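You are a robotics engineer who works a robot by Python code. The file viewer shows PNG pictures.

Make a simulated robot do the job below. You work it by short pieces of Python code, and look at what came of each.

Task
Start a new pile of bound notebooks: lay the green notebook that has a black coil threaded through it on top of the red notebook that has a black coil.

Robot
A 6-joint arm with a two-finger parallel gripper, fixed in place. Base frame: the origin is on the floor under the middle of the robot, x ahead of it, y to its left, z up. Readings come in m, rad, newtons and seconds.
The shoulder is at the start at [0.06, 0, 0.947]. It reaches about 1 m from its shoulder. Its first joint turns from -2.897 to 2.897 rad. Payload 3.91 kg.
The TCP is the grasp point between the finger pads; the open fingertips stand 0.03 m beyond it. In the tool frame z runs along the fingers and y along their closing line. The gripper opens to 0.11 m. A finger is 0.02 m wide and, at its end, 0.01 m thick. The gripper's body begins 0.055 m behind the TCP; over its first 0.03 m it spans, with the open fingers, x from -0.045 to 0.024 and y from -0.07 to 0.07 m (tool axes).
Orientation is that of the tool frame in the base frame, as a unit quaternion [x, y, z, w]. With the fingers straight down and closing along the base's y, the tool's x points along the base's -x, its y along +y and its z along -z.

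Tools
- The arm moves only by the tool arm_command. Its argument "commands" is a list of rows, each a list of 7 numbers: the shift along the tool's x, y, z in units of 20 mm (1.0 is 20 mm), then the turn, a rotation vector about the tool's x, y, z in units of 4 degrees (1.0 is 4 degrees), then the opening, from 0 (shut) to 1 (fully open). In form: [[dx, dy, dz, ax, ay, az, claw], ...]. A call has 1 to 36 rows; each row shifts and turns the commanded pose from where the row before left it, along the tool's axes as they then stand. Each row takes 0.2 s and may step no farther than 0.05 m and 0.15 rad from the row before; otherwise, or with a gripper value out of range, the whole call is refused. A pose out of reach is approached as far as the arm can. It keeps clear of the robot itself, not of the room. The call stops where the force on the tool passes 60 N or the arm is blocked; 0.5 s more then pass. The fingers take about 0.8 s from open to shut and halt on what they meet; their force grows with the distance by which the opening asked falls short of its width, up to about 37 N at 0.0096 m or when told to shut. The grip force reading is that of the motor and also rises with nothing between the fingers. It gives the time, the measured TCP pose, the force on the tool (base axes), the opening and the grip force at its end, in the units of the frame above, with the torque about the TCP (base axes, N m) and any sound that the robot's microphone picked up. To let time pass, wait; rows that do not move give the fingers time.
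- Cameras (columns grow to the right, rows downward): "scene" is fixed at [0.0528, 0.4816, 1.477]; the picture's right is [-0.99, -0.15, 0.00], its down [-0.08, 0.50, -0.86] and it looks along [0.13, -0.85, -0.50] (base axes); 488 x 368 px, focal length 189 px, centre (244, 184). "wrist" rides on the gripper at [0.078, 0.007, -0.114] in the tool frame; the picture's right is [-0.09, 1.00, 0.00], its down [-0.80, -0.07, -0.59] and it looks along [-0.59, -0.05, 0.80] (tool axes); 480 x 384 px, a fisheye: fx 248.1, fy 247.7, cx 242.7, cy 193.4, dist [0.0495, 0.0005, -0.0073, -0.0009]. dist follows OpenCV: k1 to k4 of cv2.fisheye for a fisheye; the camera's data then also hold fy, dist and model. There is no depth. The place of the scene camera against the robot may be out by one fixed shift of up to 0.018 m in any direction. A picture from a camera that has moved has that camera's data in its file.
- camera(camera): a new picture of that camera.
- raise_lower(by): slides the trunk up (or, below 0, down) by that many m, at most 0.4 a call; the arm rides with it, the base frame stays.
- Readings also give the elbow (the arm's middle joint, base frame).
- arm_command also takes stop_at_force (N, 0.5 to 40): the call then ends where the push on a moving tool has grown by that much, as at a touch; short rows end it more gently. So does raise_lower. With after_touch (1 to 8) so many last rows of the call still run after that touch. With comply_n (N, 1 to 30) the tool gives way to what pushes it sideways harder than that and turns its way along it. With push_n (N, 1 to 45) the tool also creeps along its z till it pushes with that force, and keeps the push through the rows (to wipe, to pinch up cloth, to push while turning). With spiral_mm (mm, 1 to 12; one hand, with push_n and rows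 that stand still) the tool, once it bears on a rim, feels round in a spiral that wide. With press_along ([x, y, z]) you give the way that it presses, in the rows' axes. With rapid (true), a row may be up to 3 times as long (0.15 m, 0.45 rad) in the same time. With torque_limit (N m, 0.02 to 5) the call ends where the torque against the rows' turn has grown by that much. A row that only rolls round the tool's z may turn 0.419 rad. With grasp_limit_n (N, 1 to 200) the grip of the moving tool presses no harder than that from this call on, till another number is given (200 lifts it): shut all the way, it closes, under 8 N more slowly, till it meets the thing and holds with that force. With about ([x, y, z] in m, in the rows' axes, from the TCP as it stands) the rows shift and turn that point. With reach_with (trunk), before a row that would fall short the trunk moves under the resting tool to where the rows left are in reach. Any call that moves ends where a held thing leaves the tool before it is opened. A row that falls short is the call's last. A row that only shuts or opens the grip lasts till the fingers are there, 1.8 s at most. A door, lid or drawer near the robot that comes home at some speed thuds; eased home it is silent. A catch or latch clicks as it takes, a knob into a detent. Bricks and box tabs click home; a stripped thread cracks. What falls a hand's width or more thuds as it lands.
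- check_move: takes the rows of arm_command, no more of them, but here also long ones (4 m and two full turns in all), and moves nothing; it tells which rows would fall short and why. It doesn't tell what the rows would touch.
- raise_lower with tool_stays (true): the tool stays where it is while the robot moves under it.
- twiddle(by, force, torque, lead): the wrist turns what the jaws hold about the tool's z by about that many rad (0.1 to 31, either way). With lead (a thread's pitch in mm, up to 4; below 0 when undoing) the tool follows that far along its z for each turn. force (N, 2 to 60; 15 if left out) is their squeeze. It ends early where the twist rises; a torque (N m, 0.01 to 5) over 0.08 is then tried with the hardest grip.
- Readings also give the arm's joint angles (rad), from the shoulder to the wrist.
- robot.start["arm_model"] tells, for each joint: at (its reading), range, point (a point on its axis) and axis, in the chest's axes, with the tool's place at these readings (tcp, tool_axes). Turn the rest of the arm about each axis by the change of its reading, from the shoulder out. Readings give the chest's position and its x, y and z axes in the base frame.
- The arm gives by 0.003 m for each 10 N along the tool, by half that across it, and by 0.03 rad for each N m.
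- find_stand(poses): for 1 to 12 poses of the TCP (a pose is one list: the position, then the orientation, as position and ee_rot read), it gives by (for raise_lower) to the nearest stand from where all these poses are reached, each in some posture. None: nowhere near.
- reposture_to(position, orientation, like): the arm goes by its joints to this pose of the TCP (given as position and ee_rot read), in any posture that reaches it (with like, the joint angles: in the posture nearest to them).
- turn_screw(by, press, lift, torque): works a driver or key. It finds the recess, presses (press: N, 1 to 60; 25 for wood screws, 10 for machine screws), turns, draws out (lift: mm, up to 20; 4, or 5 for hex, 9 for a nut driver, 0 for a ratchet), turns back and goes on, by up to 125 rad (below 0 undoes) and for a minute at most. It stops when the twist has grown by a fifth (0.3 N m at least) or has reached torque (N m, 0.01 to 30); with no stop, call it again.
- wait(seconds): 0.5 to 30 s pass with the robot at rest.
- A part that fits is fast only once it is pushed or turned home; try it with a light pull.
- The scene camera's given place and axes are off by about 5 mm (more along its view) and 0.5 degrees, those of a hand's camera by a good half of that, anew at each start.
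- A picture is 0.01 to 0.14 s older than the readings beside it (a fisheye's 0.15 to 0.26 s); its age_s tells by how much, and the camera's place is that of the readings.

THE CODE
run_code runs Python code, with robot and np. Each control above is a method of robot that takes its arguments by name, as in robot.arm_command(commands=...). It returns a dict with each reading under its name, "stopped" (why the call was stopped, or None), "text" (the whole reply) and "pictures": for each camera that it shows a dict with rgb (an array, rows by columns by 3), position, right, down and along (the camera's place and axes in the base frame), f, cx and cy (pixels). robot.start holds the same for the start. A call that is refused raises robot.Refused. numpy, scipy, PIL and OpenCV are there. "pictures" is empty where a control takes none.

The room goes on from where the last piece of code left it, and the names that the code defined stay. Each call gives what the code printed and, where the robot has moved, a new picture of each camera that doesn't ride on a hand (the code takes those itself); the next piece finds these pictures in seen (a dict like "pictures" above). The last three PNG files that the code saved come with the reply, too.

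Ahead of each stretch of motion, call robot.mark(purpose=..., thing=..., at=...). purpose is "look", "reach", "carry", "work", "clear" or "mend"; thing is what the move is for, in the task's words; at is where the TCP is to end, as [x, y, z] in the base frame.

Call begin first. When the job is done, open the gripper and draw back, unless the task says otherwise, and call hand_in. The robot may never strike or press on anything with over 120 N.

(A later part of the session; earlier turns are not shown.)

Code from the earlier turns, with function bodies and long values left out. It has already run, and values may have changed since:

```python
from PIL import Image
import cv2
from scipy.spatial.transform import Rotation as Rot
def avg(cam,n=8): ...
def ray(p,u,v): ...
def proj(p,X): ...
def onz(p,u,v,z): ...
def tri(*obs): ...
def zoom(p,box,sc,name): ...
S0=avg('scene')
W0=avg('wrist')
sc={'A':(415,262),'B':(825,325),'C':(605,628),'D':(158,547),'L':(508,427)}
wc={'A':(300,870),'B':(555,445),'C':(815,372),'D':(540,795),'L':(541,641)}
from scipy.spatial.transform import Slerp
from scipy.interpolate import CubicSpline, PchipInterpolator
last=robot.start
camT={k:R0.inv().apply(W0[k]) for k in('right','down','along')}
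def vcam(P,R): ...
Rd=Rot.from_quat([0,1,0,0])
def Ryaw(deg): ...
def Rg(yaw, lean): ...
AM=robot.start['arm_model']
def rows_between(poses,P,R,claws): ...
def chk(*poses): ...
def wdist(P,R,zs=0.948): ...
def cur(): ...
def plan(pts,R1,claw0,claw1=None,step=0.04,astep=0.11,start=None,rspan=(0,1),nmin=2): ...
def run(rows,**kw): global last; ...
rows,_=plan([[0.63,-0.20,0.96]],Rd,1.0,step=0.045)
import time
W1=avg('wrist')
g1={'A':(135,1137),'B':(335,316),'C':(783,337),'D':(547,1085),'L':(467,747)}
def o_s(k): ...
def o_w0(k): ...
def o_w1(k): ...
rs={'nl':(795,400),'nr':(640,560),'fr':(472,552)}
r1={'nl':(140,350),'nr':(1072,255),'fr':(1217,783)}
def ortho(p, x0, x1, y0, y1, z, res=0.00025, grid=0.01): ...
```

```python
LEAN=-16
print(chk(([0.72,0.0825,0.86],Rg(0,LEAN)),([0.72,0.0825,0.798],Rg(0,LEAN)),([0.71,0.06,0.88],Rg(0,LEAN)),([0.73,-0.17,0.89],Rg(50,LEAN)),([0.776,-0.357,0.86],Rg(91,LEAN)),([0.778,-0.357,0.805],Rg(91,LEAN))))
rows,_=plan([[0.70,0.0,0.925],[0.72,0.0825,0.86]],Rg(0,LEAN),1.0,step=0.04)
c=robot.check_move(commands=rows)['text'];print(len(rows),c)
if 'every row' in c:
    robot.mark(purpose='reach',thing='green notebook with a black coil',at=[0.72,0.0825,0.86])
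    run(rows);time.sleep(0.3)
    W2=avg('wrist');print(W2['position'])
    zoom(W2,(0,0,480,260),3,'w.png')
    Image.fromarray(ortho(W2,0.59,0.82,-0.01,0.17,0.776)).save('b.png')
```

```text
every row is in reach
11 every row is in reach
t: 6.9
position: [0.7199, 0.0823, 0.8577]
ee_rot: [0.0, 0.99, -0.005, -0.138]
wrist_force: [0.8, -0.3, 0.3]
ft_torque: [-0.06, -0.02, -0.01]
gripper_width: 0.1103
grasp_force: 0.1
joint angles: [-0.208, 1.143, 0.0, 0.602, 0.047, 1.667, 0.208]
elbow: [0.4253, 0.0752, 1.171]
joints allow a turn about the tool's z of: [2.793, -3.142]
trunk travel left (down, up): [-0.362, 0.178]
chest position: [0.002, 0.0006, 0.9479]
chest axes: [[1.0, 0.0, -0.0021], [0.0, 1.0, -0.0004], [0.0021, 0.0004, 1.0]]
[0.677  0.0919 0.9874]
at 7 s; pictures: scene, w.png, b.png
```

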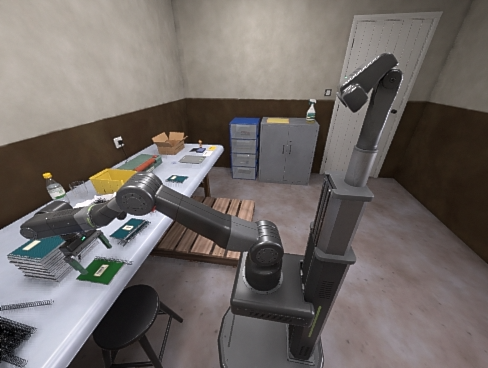

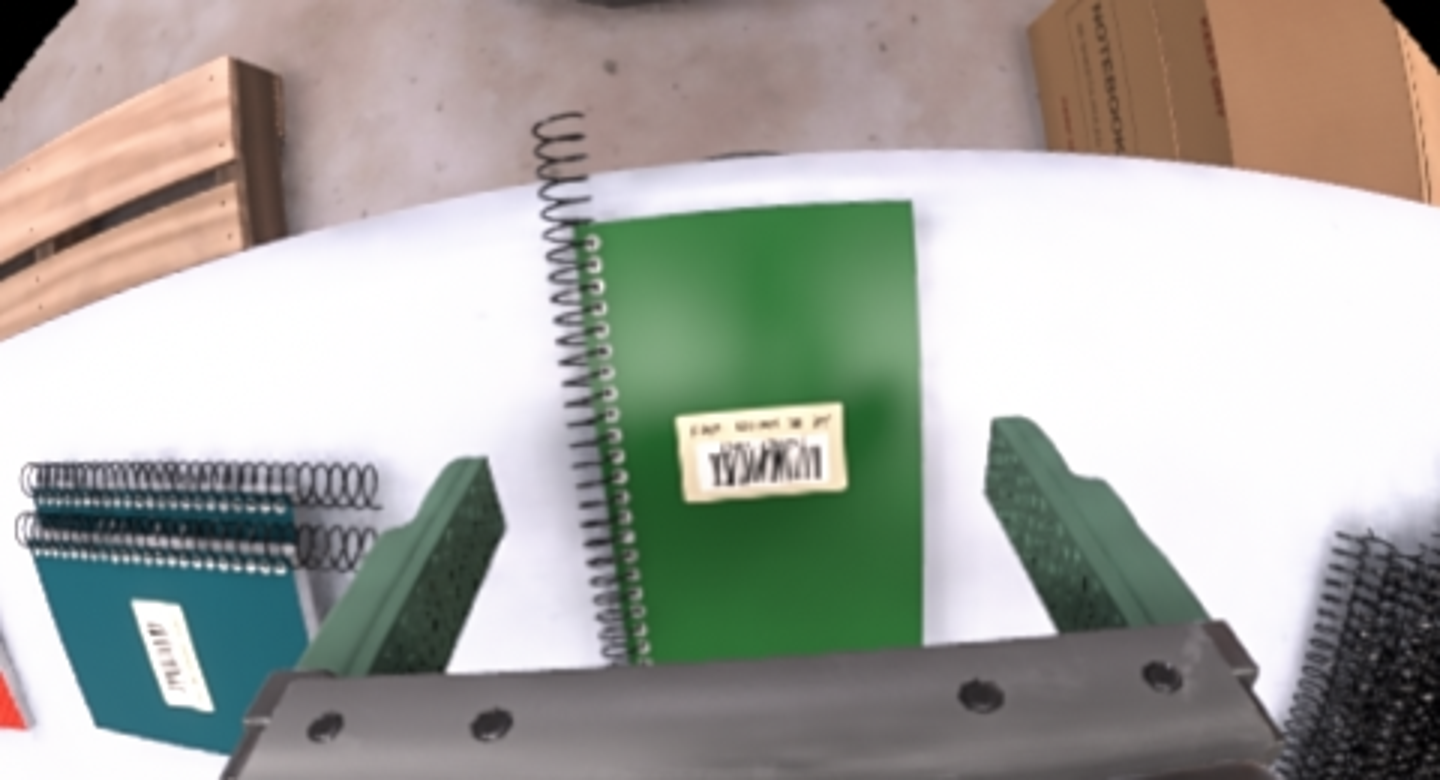

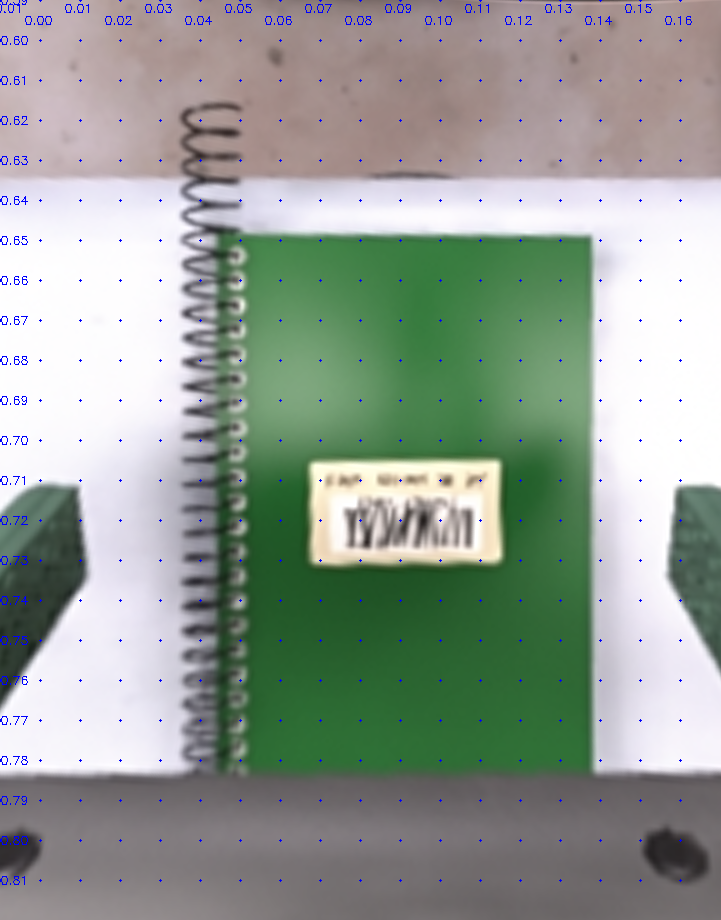

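```python
P2,R2=cur()
for sy in (-1,1):
    for sx in (1,-1):
        print(sy,sx,proj(W2,P2+R2.apply([sx*0.01,sy*0.05515,0.03])).round(2))
def zoomg(p,box,sc,step=5):
    im=np.array(Image.fromarray(p['rgb']).crop(box).resize(((box[2]-box[0])*sc,(box[3]-box[1])*sc),Image.BICUBIC));return im
Image.fromarray(np.hstack([zoomg(W2,(135,135,185,195),12),zoomg(W2,(310,125,360,185),12)])).save('a.png')
zoom(W2,(170,30,320,180),8,'b.png')
zoom(W2,(0,140,135,260),9,'w.png')
```

```text
-1 1 [156.13 152.63]
-1 -1 [163.65 177.64]
1 1 [324.22 138.81]
1 -1 [321.88 165.51]
at 7 s; pictures: a.png, b.png, w.png
```

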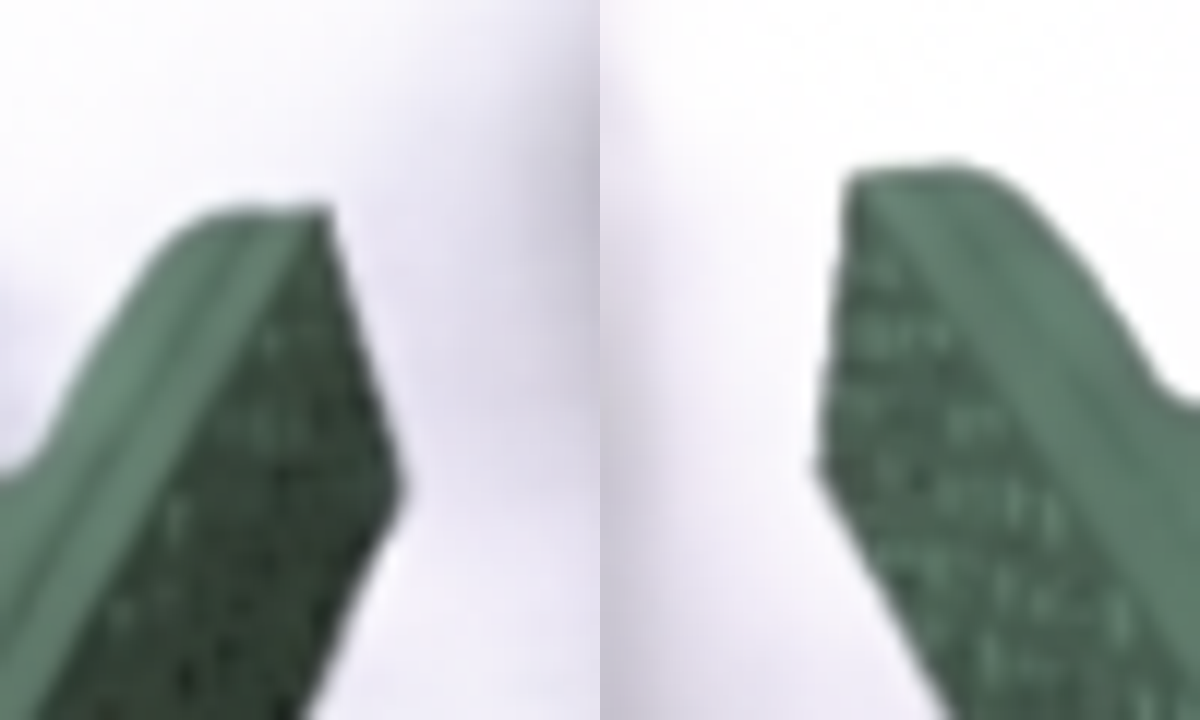

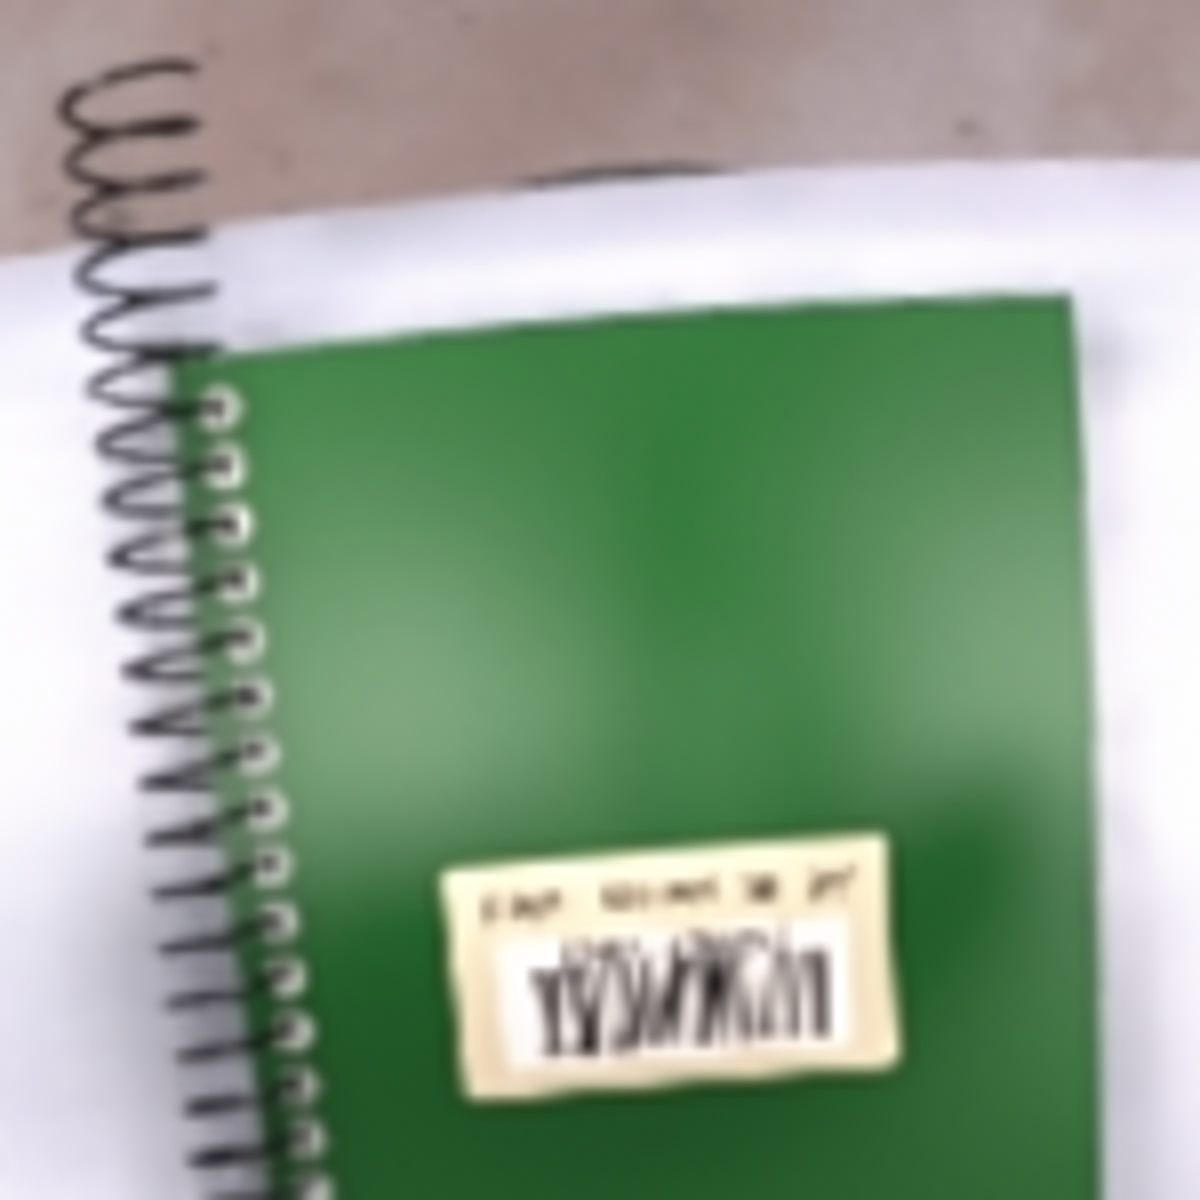

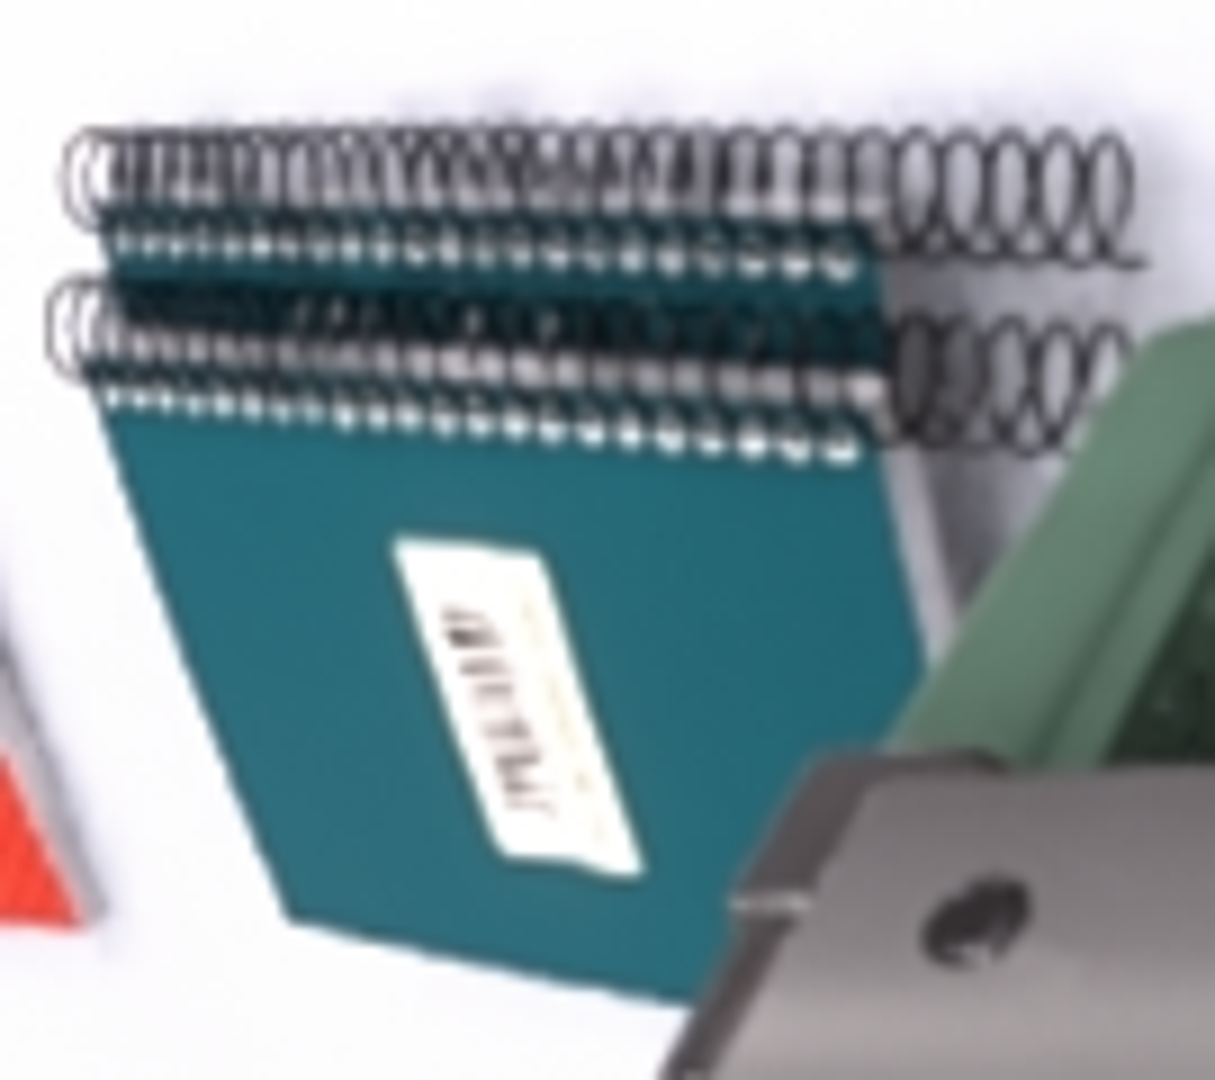

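```python
from scipy.optimize import least_squares
def toolpose(W):
    Mc=np.stack([W['right'],W['down'],W['along']],1);Mt=np.stack([camT['right'],camT['down'],camT['along']],1)
    R=Rot.from_matrix(Mc@np.linalg.inv(Mt));return W['position']-R.apply(camT['position']),R
def corr(W,x):
    q=dict(W)
    if W.get('model')=='fisheye':
        P,R=toolpose(W);dR=Rot.from_rotvec(x[3:6])
        for k in('right','down','along'): q[k]=R.apply(dR.apply(camT[k]))
        q['position']=P+R.apply(camT['position']+x[:3])
    else:
        dR=Rot.from_rotvec(x[9:12])
        for k in('right','down','along'): q[k]=dR.apply(W[k])
        q['position']=W['position']+x[6:9]
    return q
obs={}
for k in 'ABCDL': obs['g'+k]=[o_s(k),o_w0(k),o_w1(k)]
obs['gA']=[o_s('A'),o_w1('A')]
def b2(u,v): return (W2,170+u/8,30+v/8)
def b1(u,v): return (W1,380+u/10,78+v/10)
obs['gB'].append(b2(168,360));obs['gC'].append(b2(1072,293));obs['gL'].append(b2(673,966))
obs['l1']=[b1(373,673),b2(439,869)];obs['l2']=[b1(599,667),b2(886,831)];obs['l3']=[b1(553,818),b2(901,1066)];obs['l4']=[b1(333,833),b2(468,1103)]
obs['h1']=[b1(359,354),b2(218,408)]
def t1(u,v): return (W1,225+u/9,125+v/9)
def t2(u,v): return (W2,u/9,140+v/9)
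def s2(u,v): return (S0,100+u/12,165+v/12)
obs['tL']=[t1(553,603),t2(519,706),s2(335,752)]
obs['t1']=[t1(491,487),t2(392,538)];obs['t2']=[t1(661,494),t2(541,551)];obs['t3']=[t1(604,719),t2(645,877)];obs['t4']=[t1(448,713),t2(499,853)]
obs['tfl']=[t1(110,787),t2(286,920),s2(385,638)]
obs['rfr']=[(W1,85+1217/11,145+783/11),t2(88,930),s2(472,552)]
obs['rnr']=[(W1,85+1072/11,145+255/11),s2(648,560)]
obs['rnl']=[(W1,85+140/11,145+350/11),s2(795,400)]
tips=[((1,-1),(162.5,151.9)),((-1,-1),(169.0,176.25)),((1,1),(330.6,139.3)),((-1,1),(327.8,164.2))]
def bundle():
    keys=list(obs);X0=np.concatenate([tri(*obs[k])[0] for k in keys])
    def res(x):
        r=[x[:3]/0.003,x[3:6]/0.005,x[6:9]/0.012,x[9:12]/0.009,[(x[12]-0.0095)/0.001,(x[13]-0.03)/0.001]]
        cache={}
        for i,k in enumerate(keys):
            for p,u,v in obs[k]:
                if id(p) not in cache: cache[id(p)]=corr(p,x)
                r.append((proj(cache[id(p)],x[14+3*i:17+3*i])-[u,v])/0.5)
        c=corr(W2,x);P,R=toolpose(W2)
        for (sx,sy),uv in tips: r.append((proj(c,P+R.apply([sx*x[12],sy*0.05515,x[13]]))-uv)/0.5)
        return np.concatenate(r)
    s=least_squares(res,np.r_[np.zeros(12),0.0095,0.03,X0],loss='soft_l1',x_scale=0.003)
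    sd=np.sqrt(np.diag(np.linalg.inv(s.jac.T@s.jac)))
    print('cam',s.x[:14].round(4),'rms',np.sqrt(np.mean(s.fun**2)).round(2))
    pts={k:s.x[14+3*i:17+3*i] for i,k in enumerate(keys)}
    for i,k in enumerate(keys): print(k,pts[k].round(4),sd[14+3*i:17+3*i].round(4))
    return s.x[:14],pts
xc,pts=bundle()
zt=pts['gL'][2]
Image.fromarray(ortho(corr(W2,xc),0.59,0.82,-0.01,0.17,zt-0.003)).save('b.png')
Image.fromarray(ortho(corr(W1,xc),0.67,0.83,-0.49,-0.27,zt)).save('a.png')
```

```text
cam [-0.0008 -0.0017  0.0021  0.0018 -0.0016  0.0002  0.0055 -0.0001 -0.0038
  0.0053  0.0009  0.0083  0.0095  0.0308] rms 0.67
gA [0.7933 0.0433 0.7677] [0.0018 0.0015 0.0026]
gB [0.6479 0.0411 0.7694] [0.0007 0.0005 0.0018]
gC [0.648  0.1376 0.7647] [0.0007 0.0006 0.0021]
gD [0.7911 0.1363 0.7657] [0.0018 0.0017 0.0026]
gL [0.7196 0.0891 0.7673] [0.0007 0.0005 0.002 ]
l1 [0.7063 0.0645 0.7677] [0.0007 0.0005 0.002 ]
l2 [0.7059 0.1138 0.7666] [0.0007 0.0006 0.0023]
l3 [0.7331 0.1142 0.7667] [0.0008 0.0006 0.0022]
l4 [0.7334 0.065  0.7684] [0.0008 0.0005 0.002 ]
h1 [0.6537 0.046  0.7693] [0.0007 0.0005 0.0018]
tL [ 0.7732 -0.1466  0.7732] [0.0009 0.0008 0.0017]
t1 [ 0.7474 -0.1574  0.7757] [0.0009 0.0008 0.0016]
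t2 [ 0.7508 -0.1296  0.7759] [0.0009 0.0008 0.0016]
t3 [ 0.8004 -0.1367  0.7712] [0.001  0.0009 0.0017]
t4 [ 0.7969 -0.1644  0.771 ] [0.001  0.0009 0.0017]
tfl [ 0.8107 -0.2252  0.7685] [0.0012 0.001  0.0018]
rfr [ 0.8186 -0.297   0.7623] [0.0014 0.0012 0.002 ]
rnr [ 0.7174 -0.2939  0.7734] [0.004  0.0025 0.0069]
rnl [ 0.7218 -0.445   0.7644] [0.0078 0.0113 0.0137]
at 7 s; pictures: b.png, a.png
```

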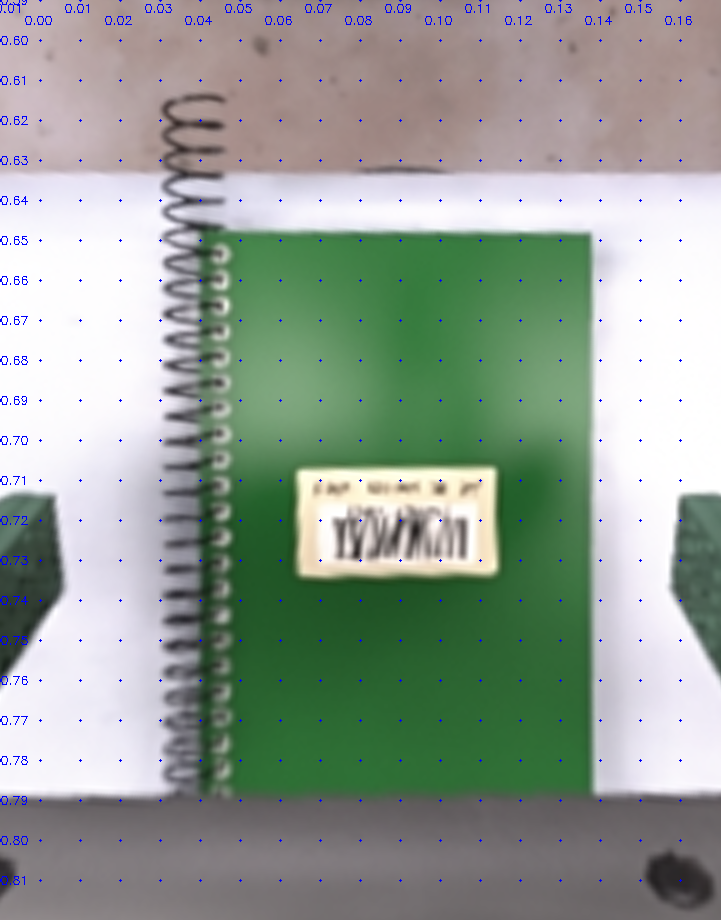

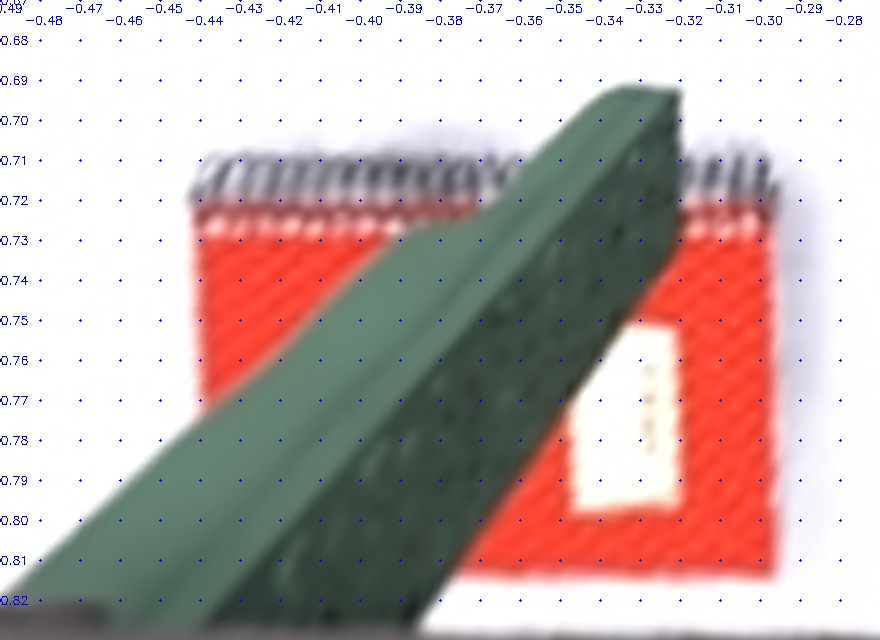

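```python
robot.mark(purpose='reach',thing='green notebook with a black coil',at=[0.7265,0.0845,0.811])
rows,_=plan([[0.7265,0.0845,0.811]],Rg(0,LEAN),1.0,step=0.015)
run(rows);time.sleep(0.3)
W3=avg('wrist');print(toolpose(W3)[0],toolpose(W3)[1].as_matrix().round(4))
zoom(W3,(130,0,370,240),5,'w.png')
Image.fromarray(ortho(corr(W3,xc),0.66,0.78,0.0,0.17,0.766,res=0.000125)).save('b.png')
```

```text
t: 8.1
position: [0.7301, 0.0831, 0.81]
ee_rot: [0.0, 0.99, -0.001, -0.139]
wrist_force: [0.4, -0.9, -0.2]
ft_torque: [0.01, 0.0, -0.02]
gripper_width: 0.1103
grasp_force: 0.0
joint angles: [-0.202, 1.222, 0.0, 0.576, 0.054, 1.616, 0.199]
elbow: [0.4402, 0.0765, 1.141]
joints allow a turn about the tool's z of: [2.793, -3.142]
trunk travel left (down, up): [-0.362, 0.178]
chest position: [0.0022, 0.0007, 0.9479]
chest axes: [[1.0, 0.0, -0.0023], [0.0, 1.0, -0.0005], [0.0023, 0.0005, 1.0]]
[0.72974091 0.08378319 0.80853194] [[-9.609e-01  3.000e-04 -2.768e-01]
 [-1.000e-04  1.000e+00  1.200e-03]
 [ 2.768e-01  1.200e-03 -9.609e-01]]
at 8 s; pictures: scene, w.png, b.png
```

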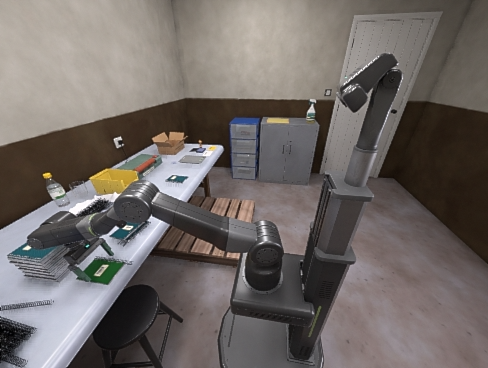

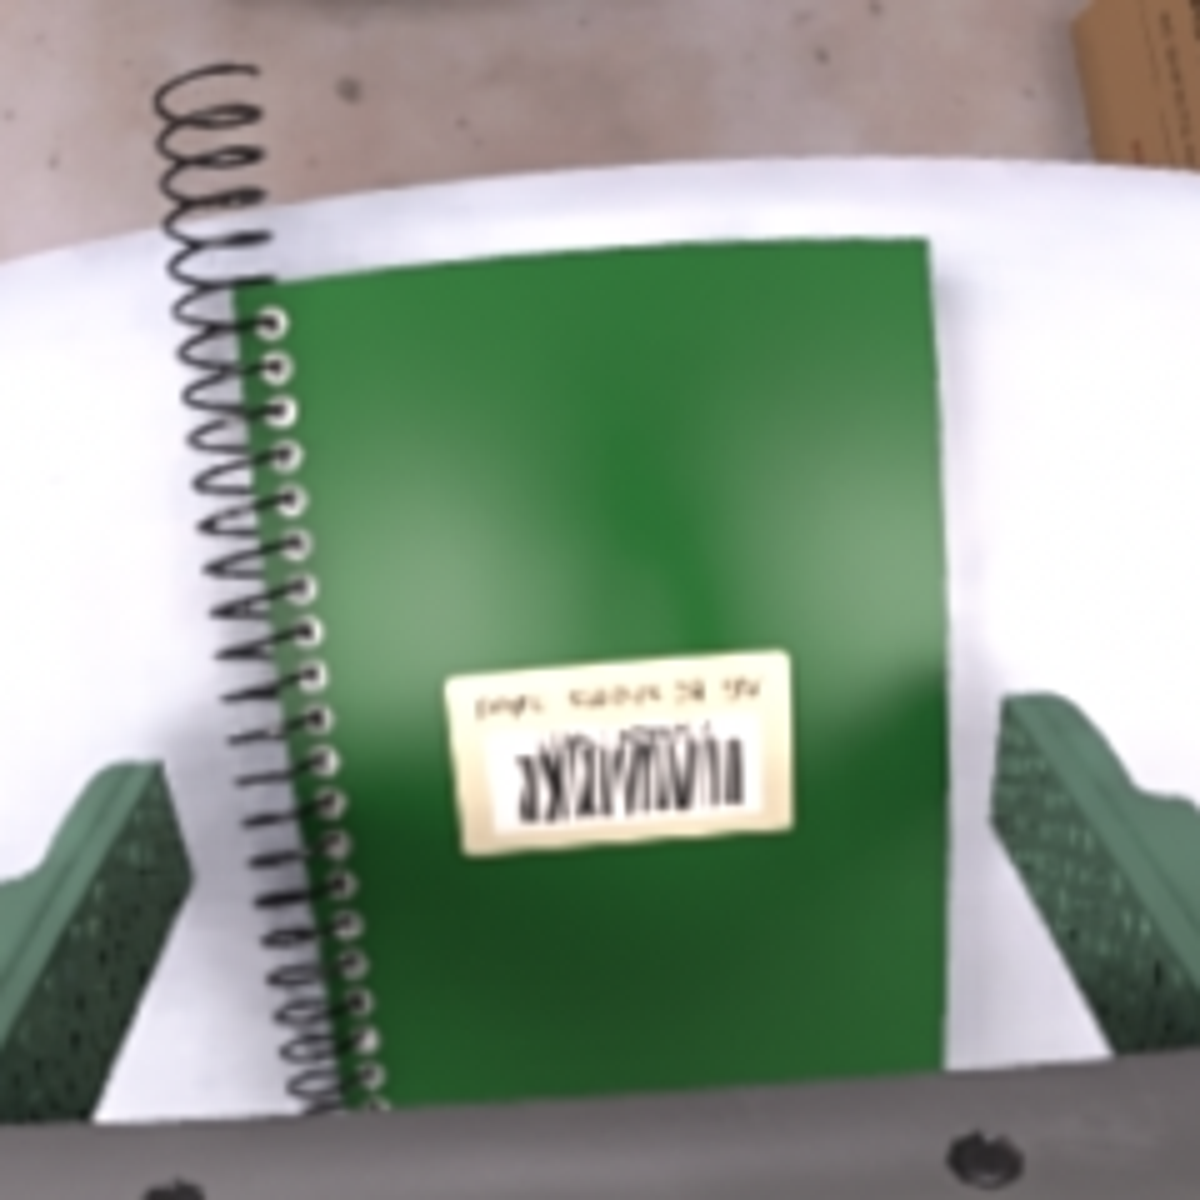

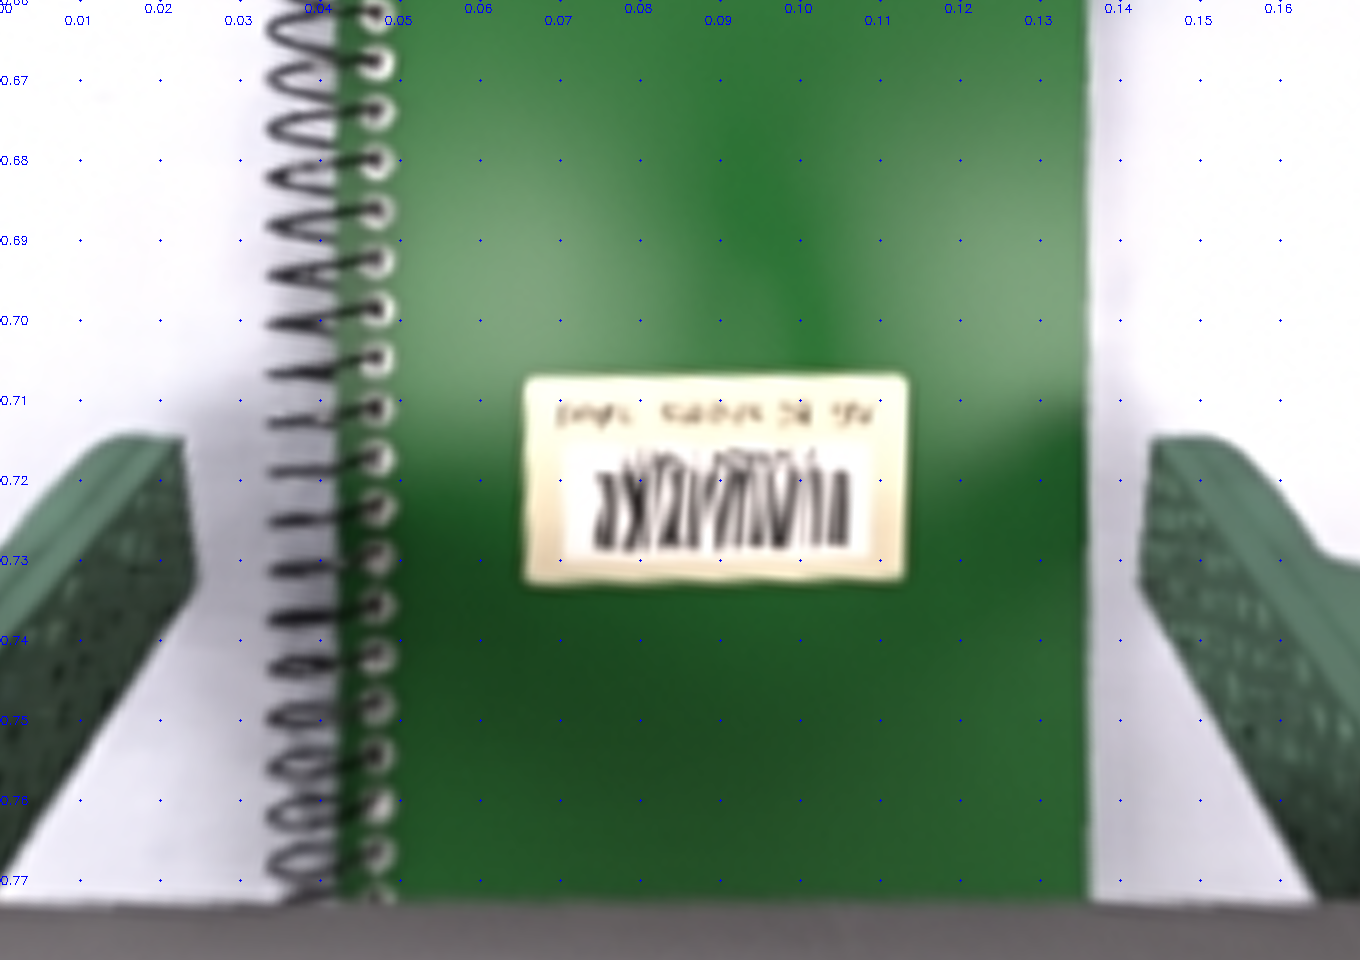

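```python
W3b=avg('wrist');print(W3b['position'],W3['position'],W3b['age_s'],W2['position'],toolpose(W2)[0],toolpose(W1)[0])
print(np.abs(W3b['rgb'].astype(int)-W3['rgb']).mean(),np.abs(W3b['rgb'].astype(int)-W3['rgb']).max())
r=robot.camera(camera='wrist');print({k:v for k,v in r.items() if k!='pictures'})
Image.fromarray(ortho(corr(W3b,xc),0.66,0.78,0.0,0.17,0.766,res=0.000125)).save('b.png')
S3=avg('scene');zoom(S3,(55,225,145,300),13,'a.png')
```

```text
[0.6869 0.0904 0.9398] [0.6869 0.0904 0.9398] 0.228 [0.677  0.0919 0.9874] [0.72033736 0.08439157 0.85634304] [ 0.62561638 -0.19757077  0.96049582]
0.625242332175926 3
{'stopped': None, 'text': 'taken', 'taken': ''}
at 8 s; pictures: b.png, a.png
```

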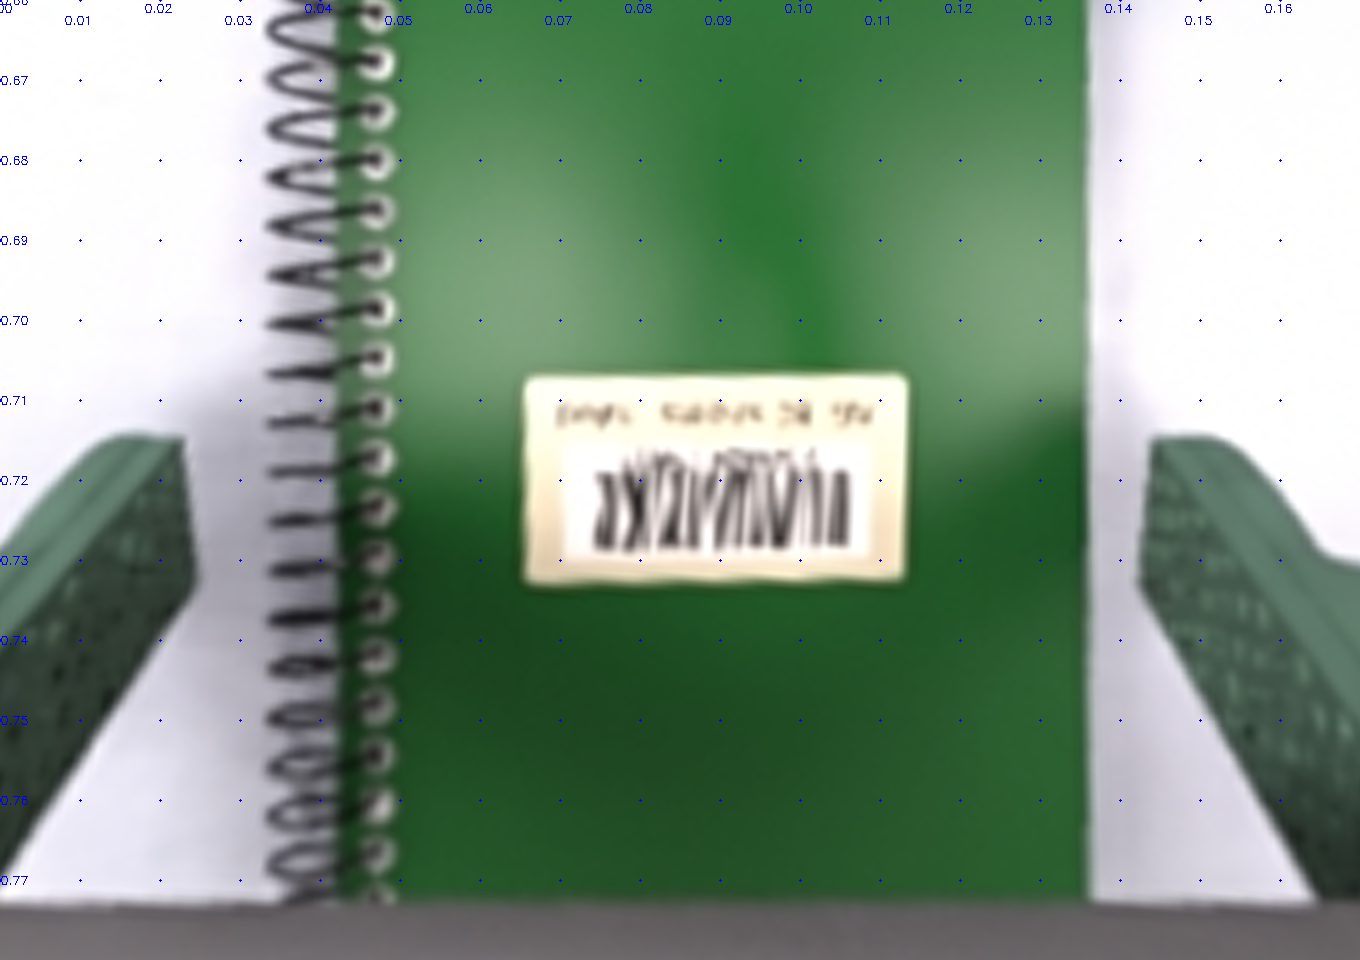

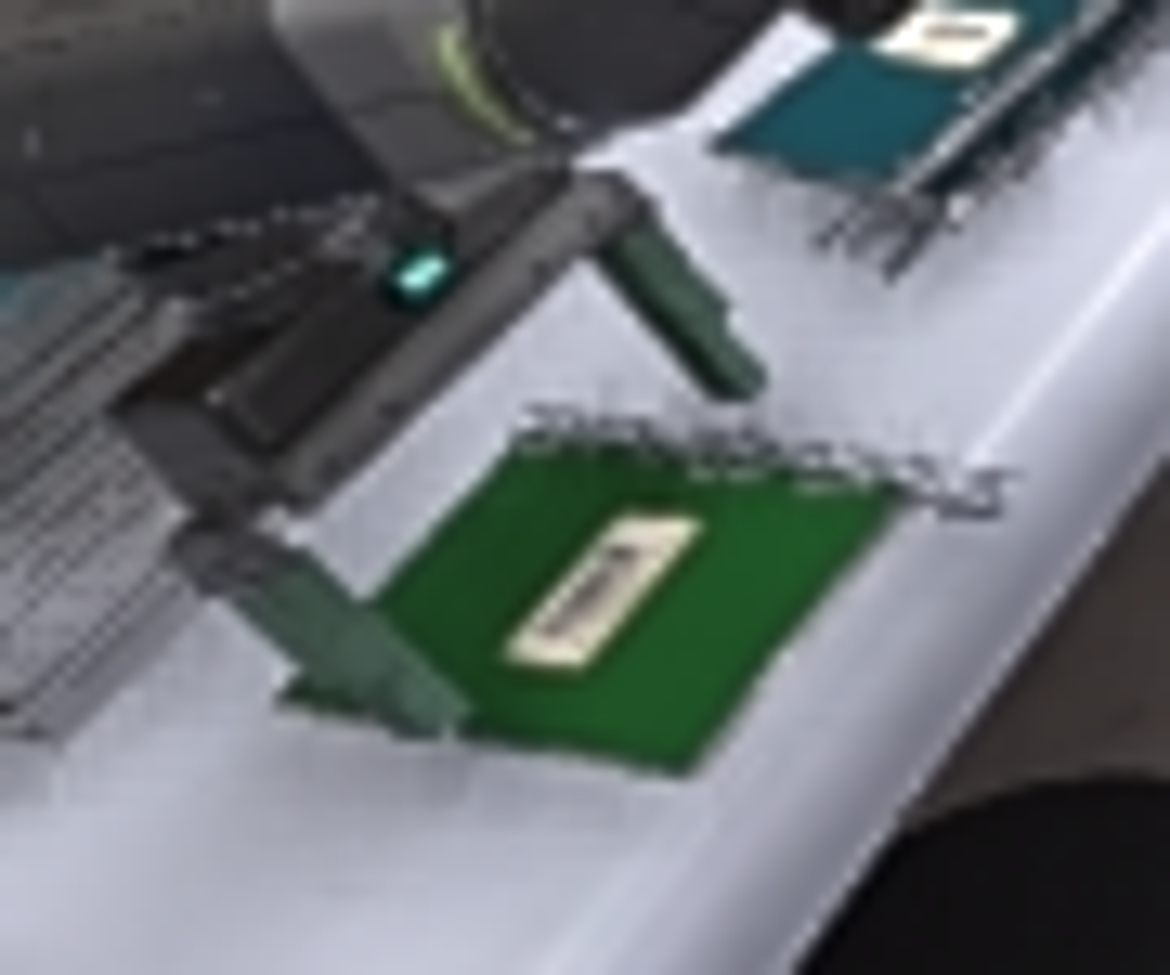

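```python
last=robot.wait(seconds=0.5);print(last['text'])
W3b=avg('wrist');print(W3b['position'],W3['position'],W3b['age_s'])
print(np.abs(W3b['rgb'].astype(int)-W3['rgb']).mean(),np.abs(W3b['rgb'].astype(int)-W3['rgb']).max())
Image.fromarray(ortho(corr(W3b,xc),0.66,0.78,0.0,0.17,0.766,res=0.000125)).save('b.png')
def fk(r):
    q=np.array(r['joint angles']);T=np.eye(4)
    for i in range(7):
        a=np.array(AM['axis'][i]);
        if not a.any(): continue
        Rm=Rot.from_rotvec(a/np.linalg.norm(a)*(q[i]-AM['at'][i])).as_matrix();p=np.array(AM['point'][i])
        M=np.eye(4);M[:3,:3]=Rm;M[:3,3]=p-Rm@p;T=T@M
    X=T[:3,:3]@np.array(AM['tcp'])+T[:3,3];C=np.array(r['chest axes']).T
    return np.array(r['chest position'])+C@X
print(fk(last),fk(robot.start))
print(fk({'joint angles':[-0.208, 1.143, 0.0, 0.602, 0.047, 1.667, 0.208],'chest position':[0.002, 0.0006, 0.9479],'chest axes':[[1.0, 0.0, -0.0021], [0.0, 1.0, -0.0004], [0.0021, 0.0004, 1.0]]}))
```

```text
t: 8.6
position: [0.73, 0.0832, 0.8104]
ee_rot: [0.0, 0.99, -0.002, -0.139]
wrist_force: [0.0, 0.5, -0.5]
mean force: [-0.43, -0.15, 0.12]
ft_torque: [-0.01, -0.01, 0.03]
gripper_width: 0.1103
grasp_force: 0.2
joint angles: [-0.202, 1.22, 0.0, 0.578, 0.054, 1.616, 0.199]
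elbow: [0.4387, 0.0782, 1.1446]
trunk travel left (down, up): [-0.362, 0.178]
chest position: [0.002, 0.0006, 0.9479]
chest axes: [[1.0, 0.0, -0.0022], [0.0, 1.0, -0.0005], [0.0022, 0.0005, 1.0]]
[0.6866 0.0905 0.9402] [0.6869 0.0904 0.9398] 0.238
7.617466001157408 222
[0.72872498 0.08324087 0.81080031] [ 0.32810879 -0.4337965   0.9626132 ]
[0.71972679 0.08400905 0.85845952]
at 9 s; pictures: scene, b.png
```

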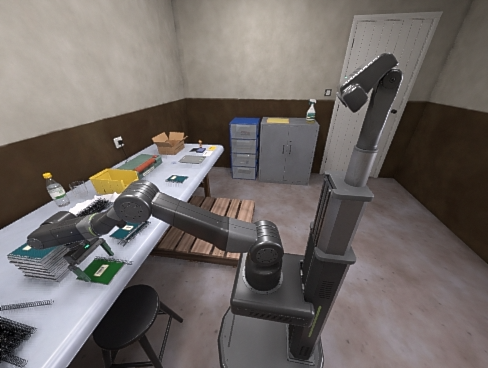

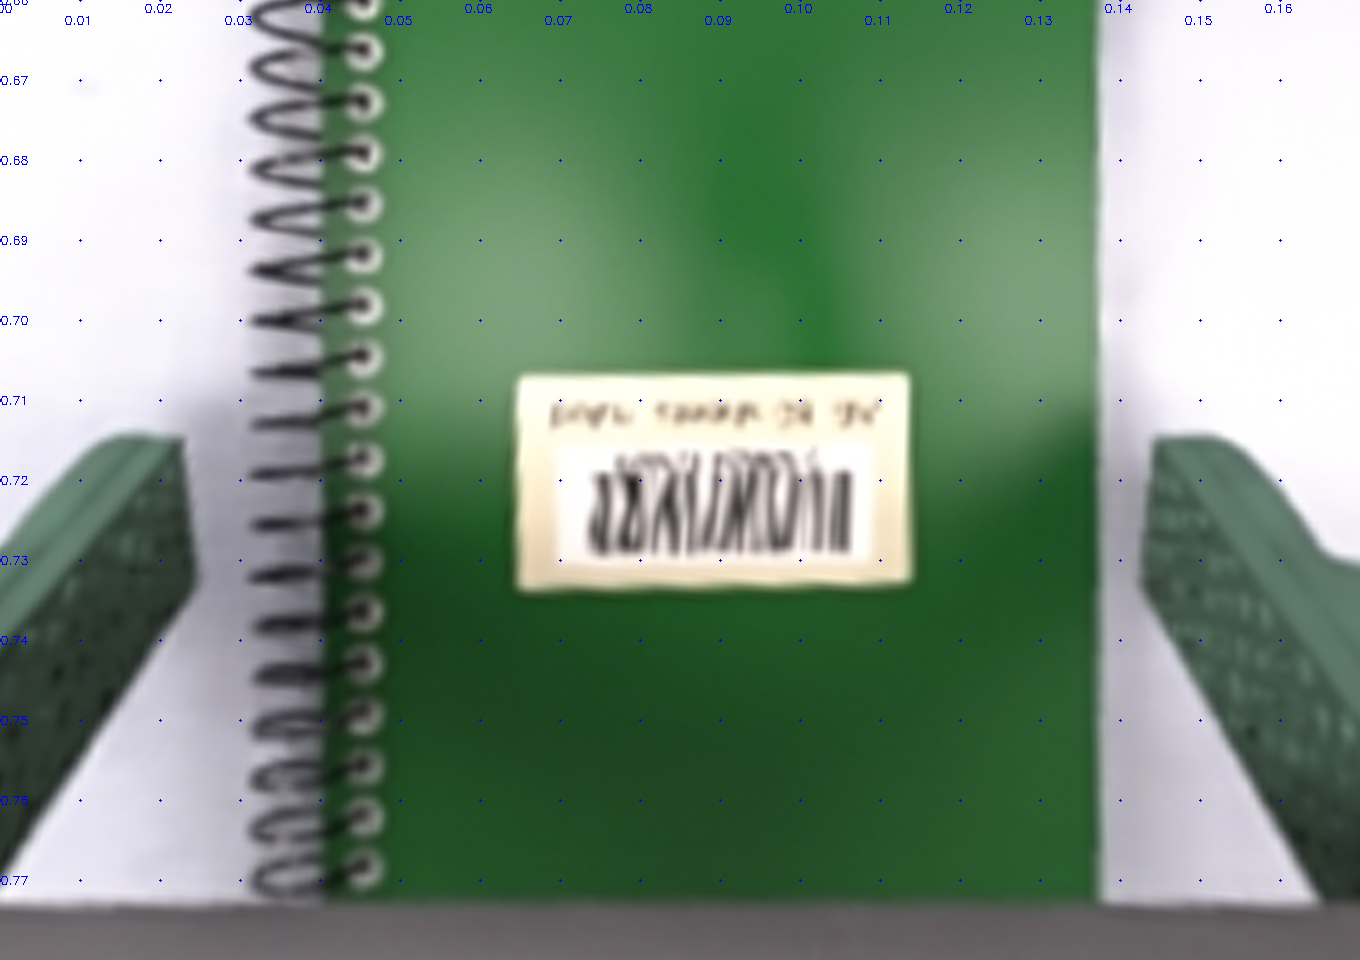

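```python
W3=W3b
P,R=cur()
tgt=P+np.array([-0.0015,0.0008,-0.011])
robot.mark(purpose='reach',thing='green notebook with a black coil',at=tgt.round(4).tolist())
rows,_=plan([tgt],R,1.0,step=0.0045)
run(rows+[[0,0,0,0,0,0,1.0]],stop_at_force=3)
W4=avg('wrist');print(toolpose(W4)[0])
Image.fromarray(ortho(corr(W4,xc),0.66,0.78,0.0,0.17,0.764,res=0.000125)).save('b.png')
S4=avg('scene');zoom(S4,(55,225,145,300),13,'a.png')
```

```text
t: 9.7
position: [0.7261, 0.0829, 0.8021]
ee_rot: [0.0, 0.99, -0.002, -0.139]
wrist_force: [-0.1, 0.5, -0.1]
ft_torque: [0.02, -0.03, -0.01]
gripper_width: 0.1103
grasp_force: 0.0
joint angles: [-0.204, 1.223, 0.0, 0.599, 0.054, 1.59, 0.199]
elbow: [0.4384, 0.077, 1.1425]
joints allow a turn about the tool's z of: [2.793, -3.142]
trunk travel left (down, up): [-0.362, 0.178]
chest position: [0.002, 0.0006, 0.9479]
chest axes: [[1.0, 0.0, -0.0022], [0.0, 1.0, -0.0005], [0.0022, 0.0005, 1.0]]
[0.72556444 0.08475196 0.79972956]
at 10 s; pictures: scene, b.png, a.png
```

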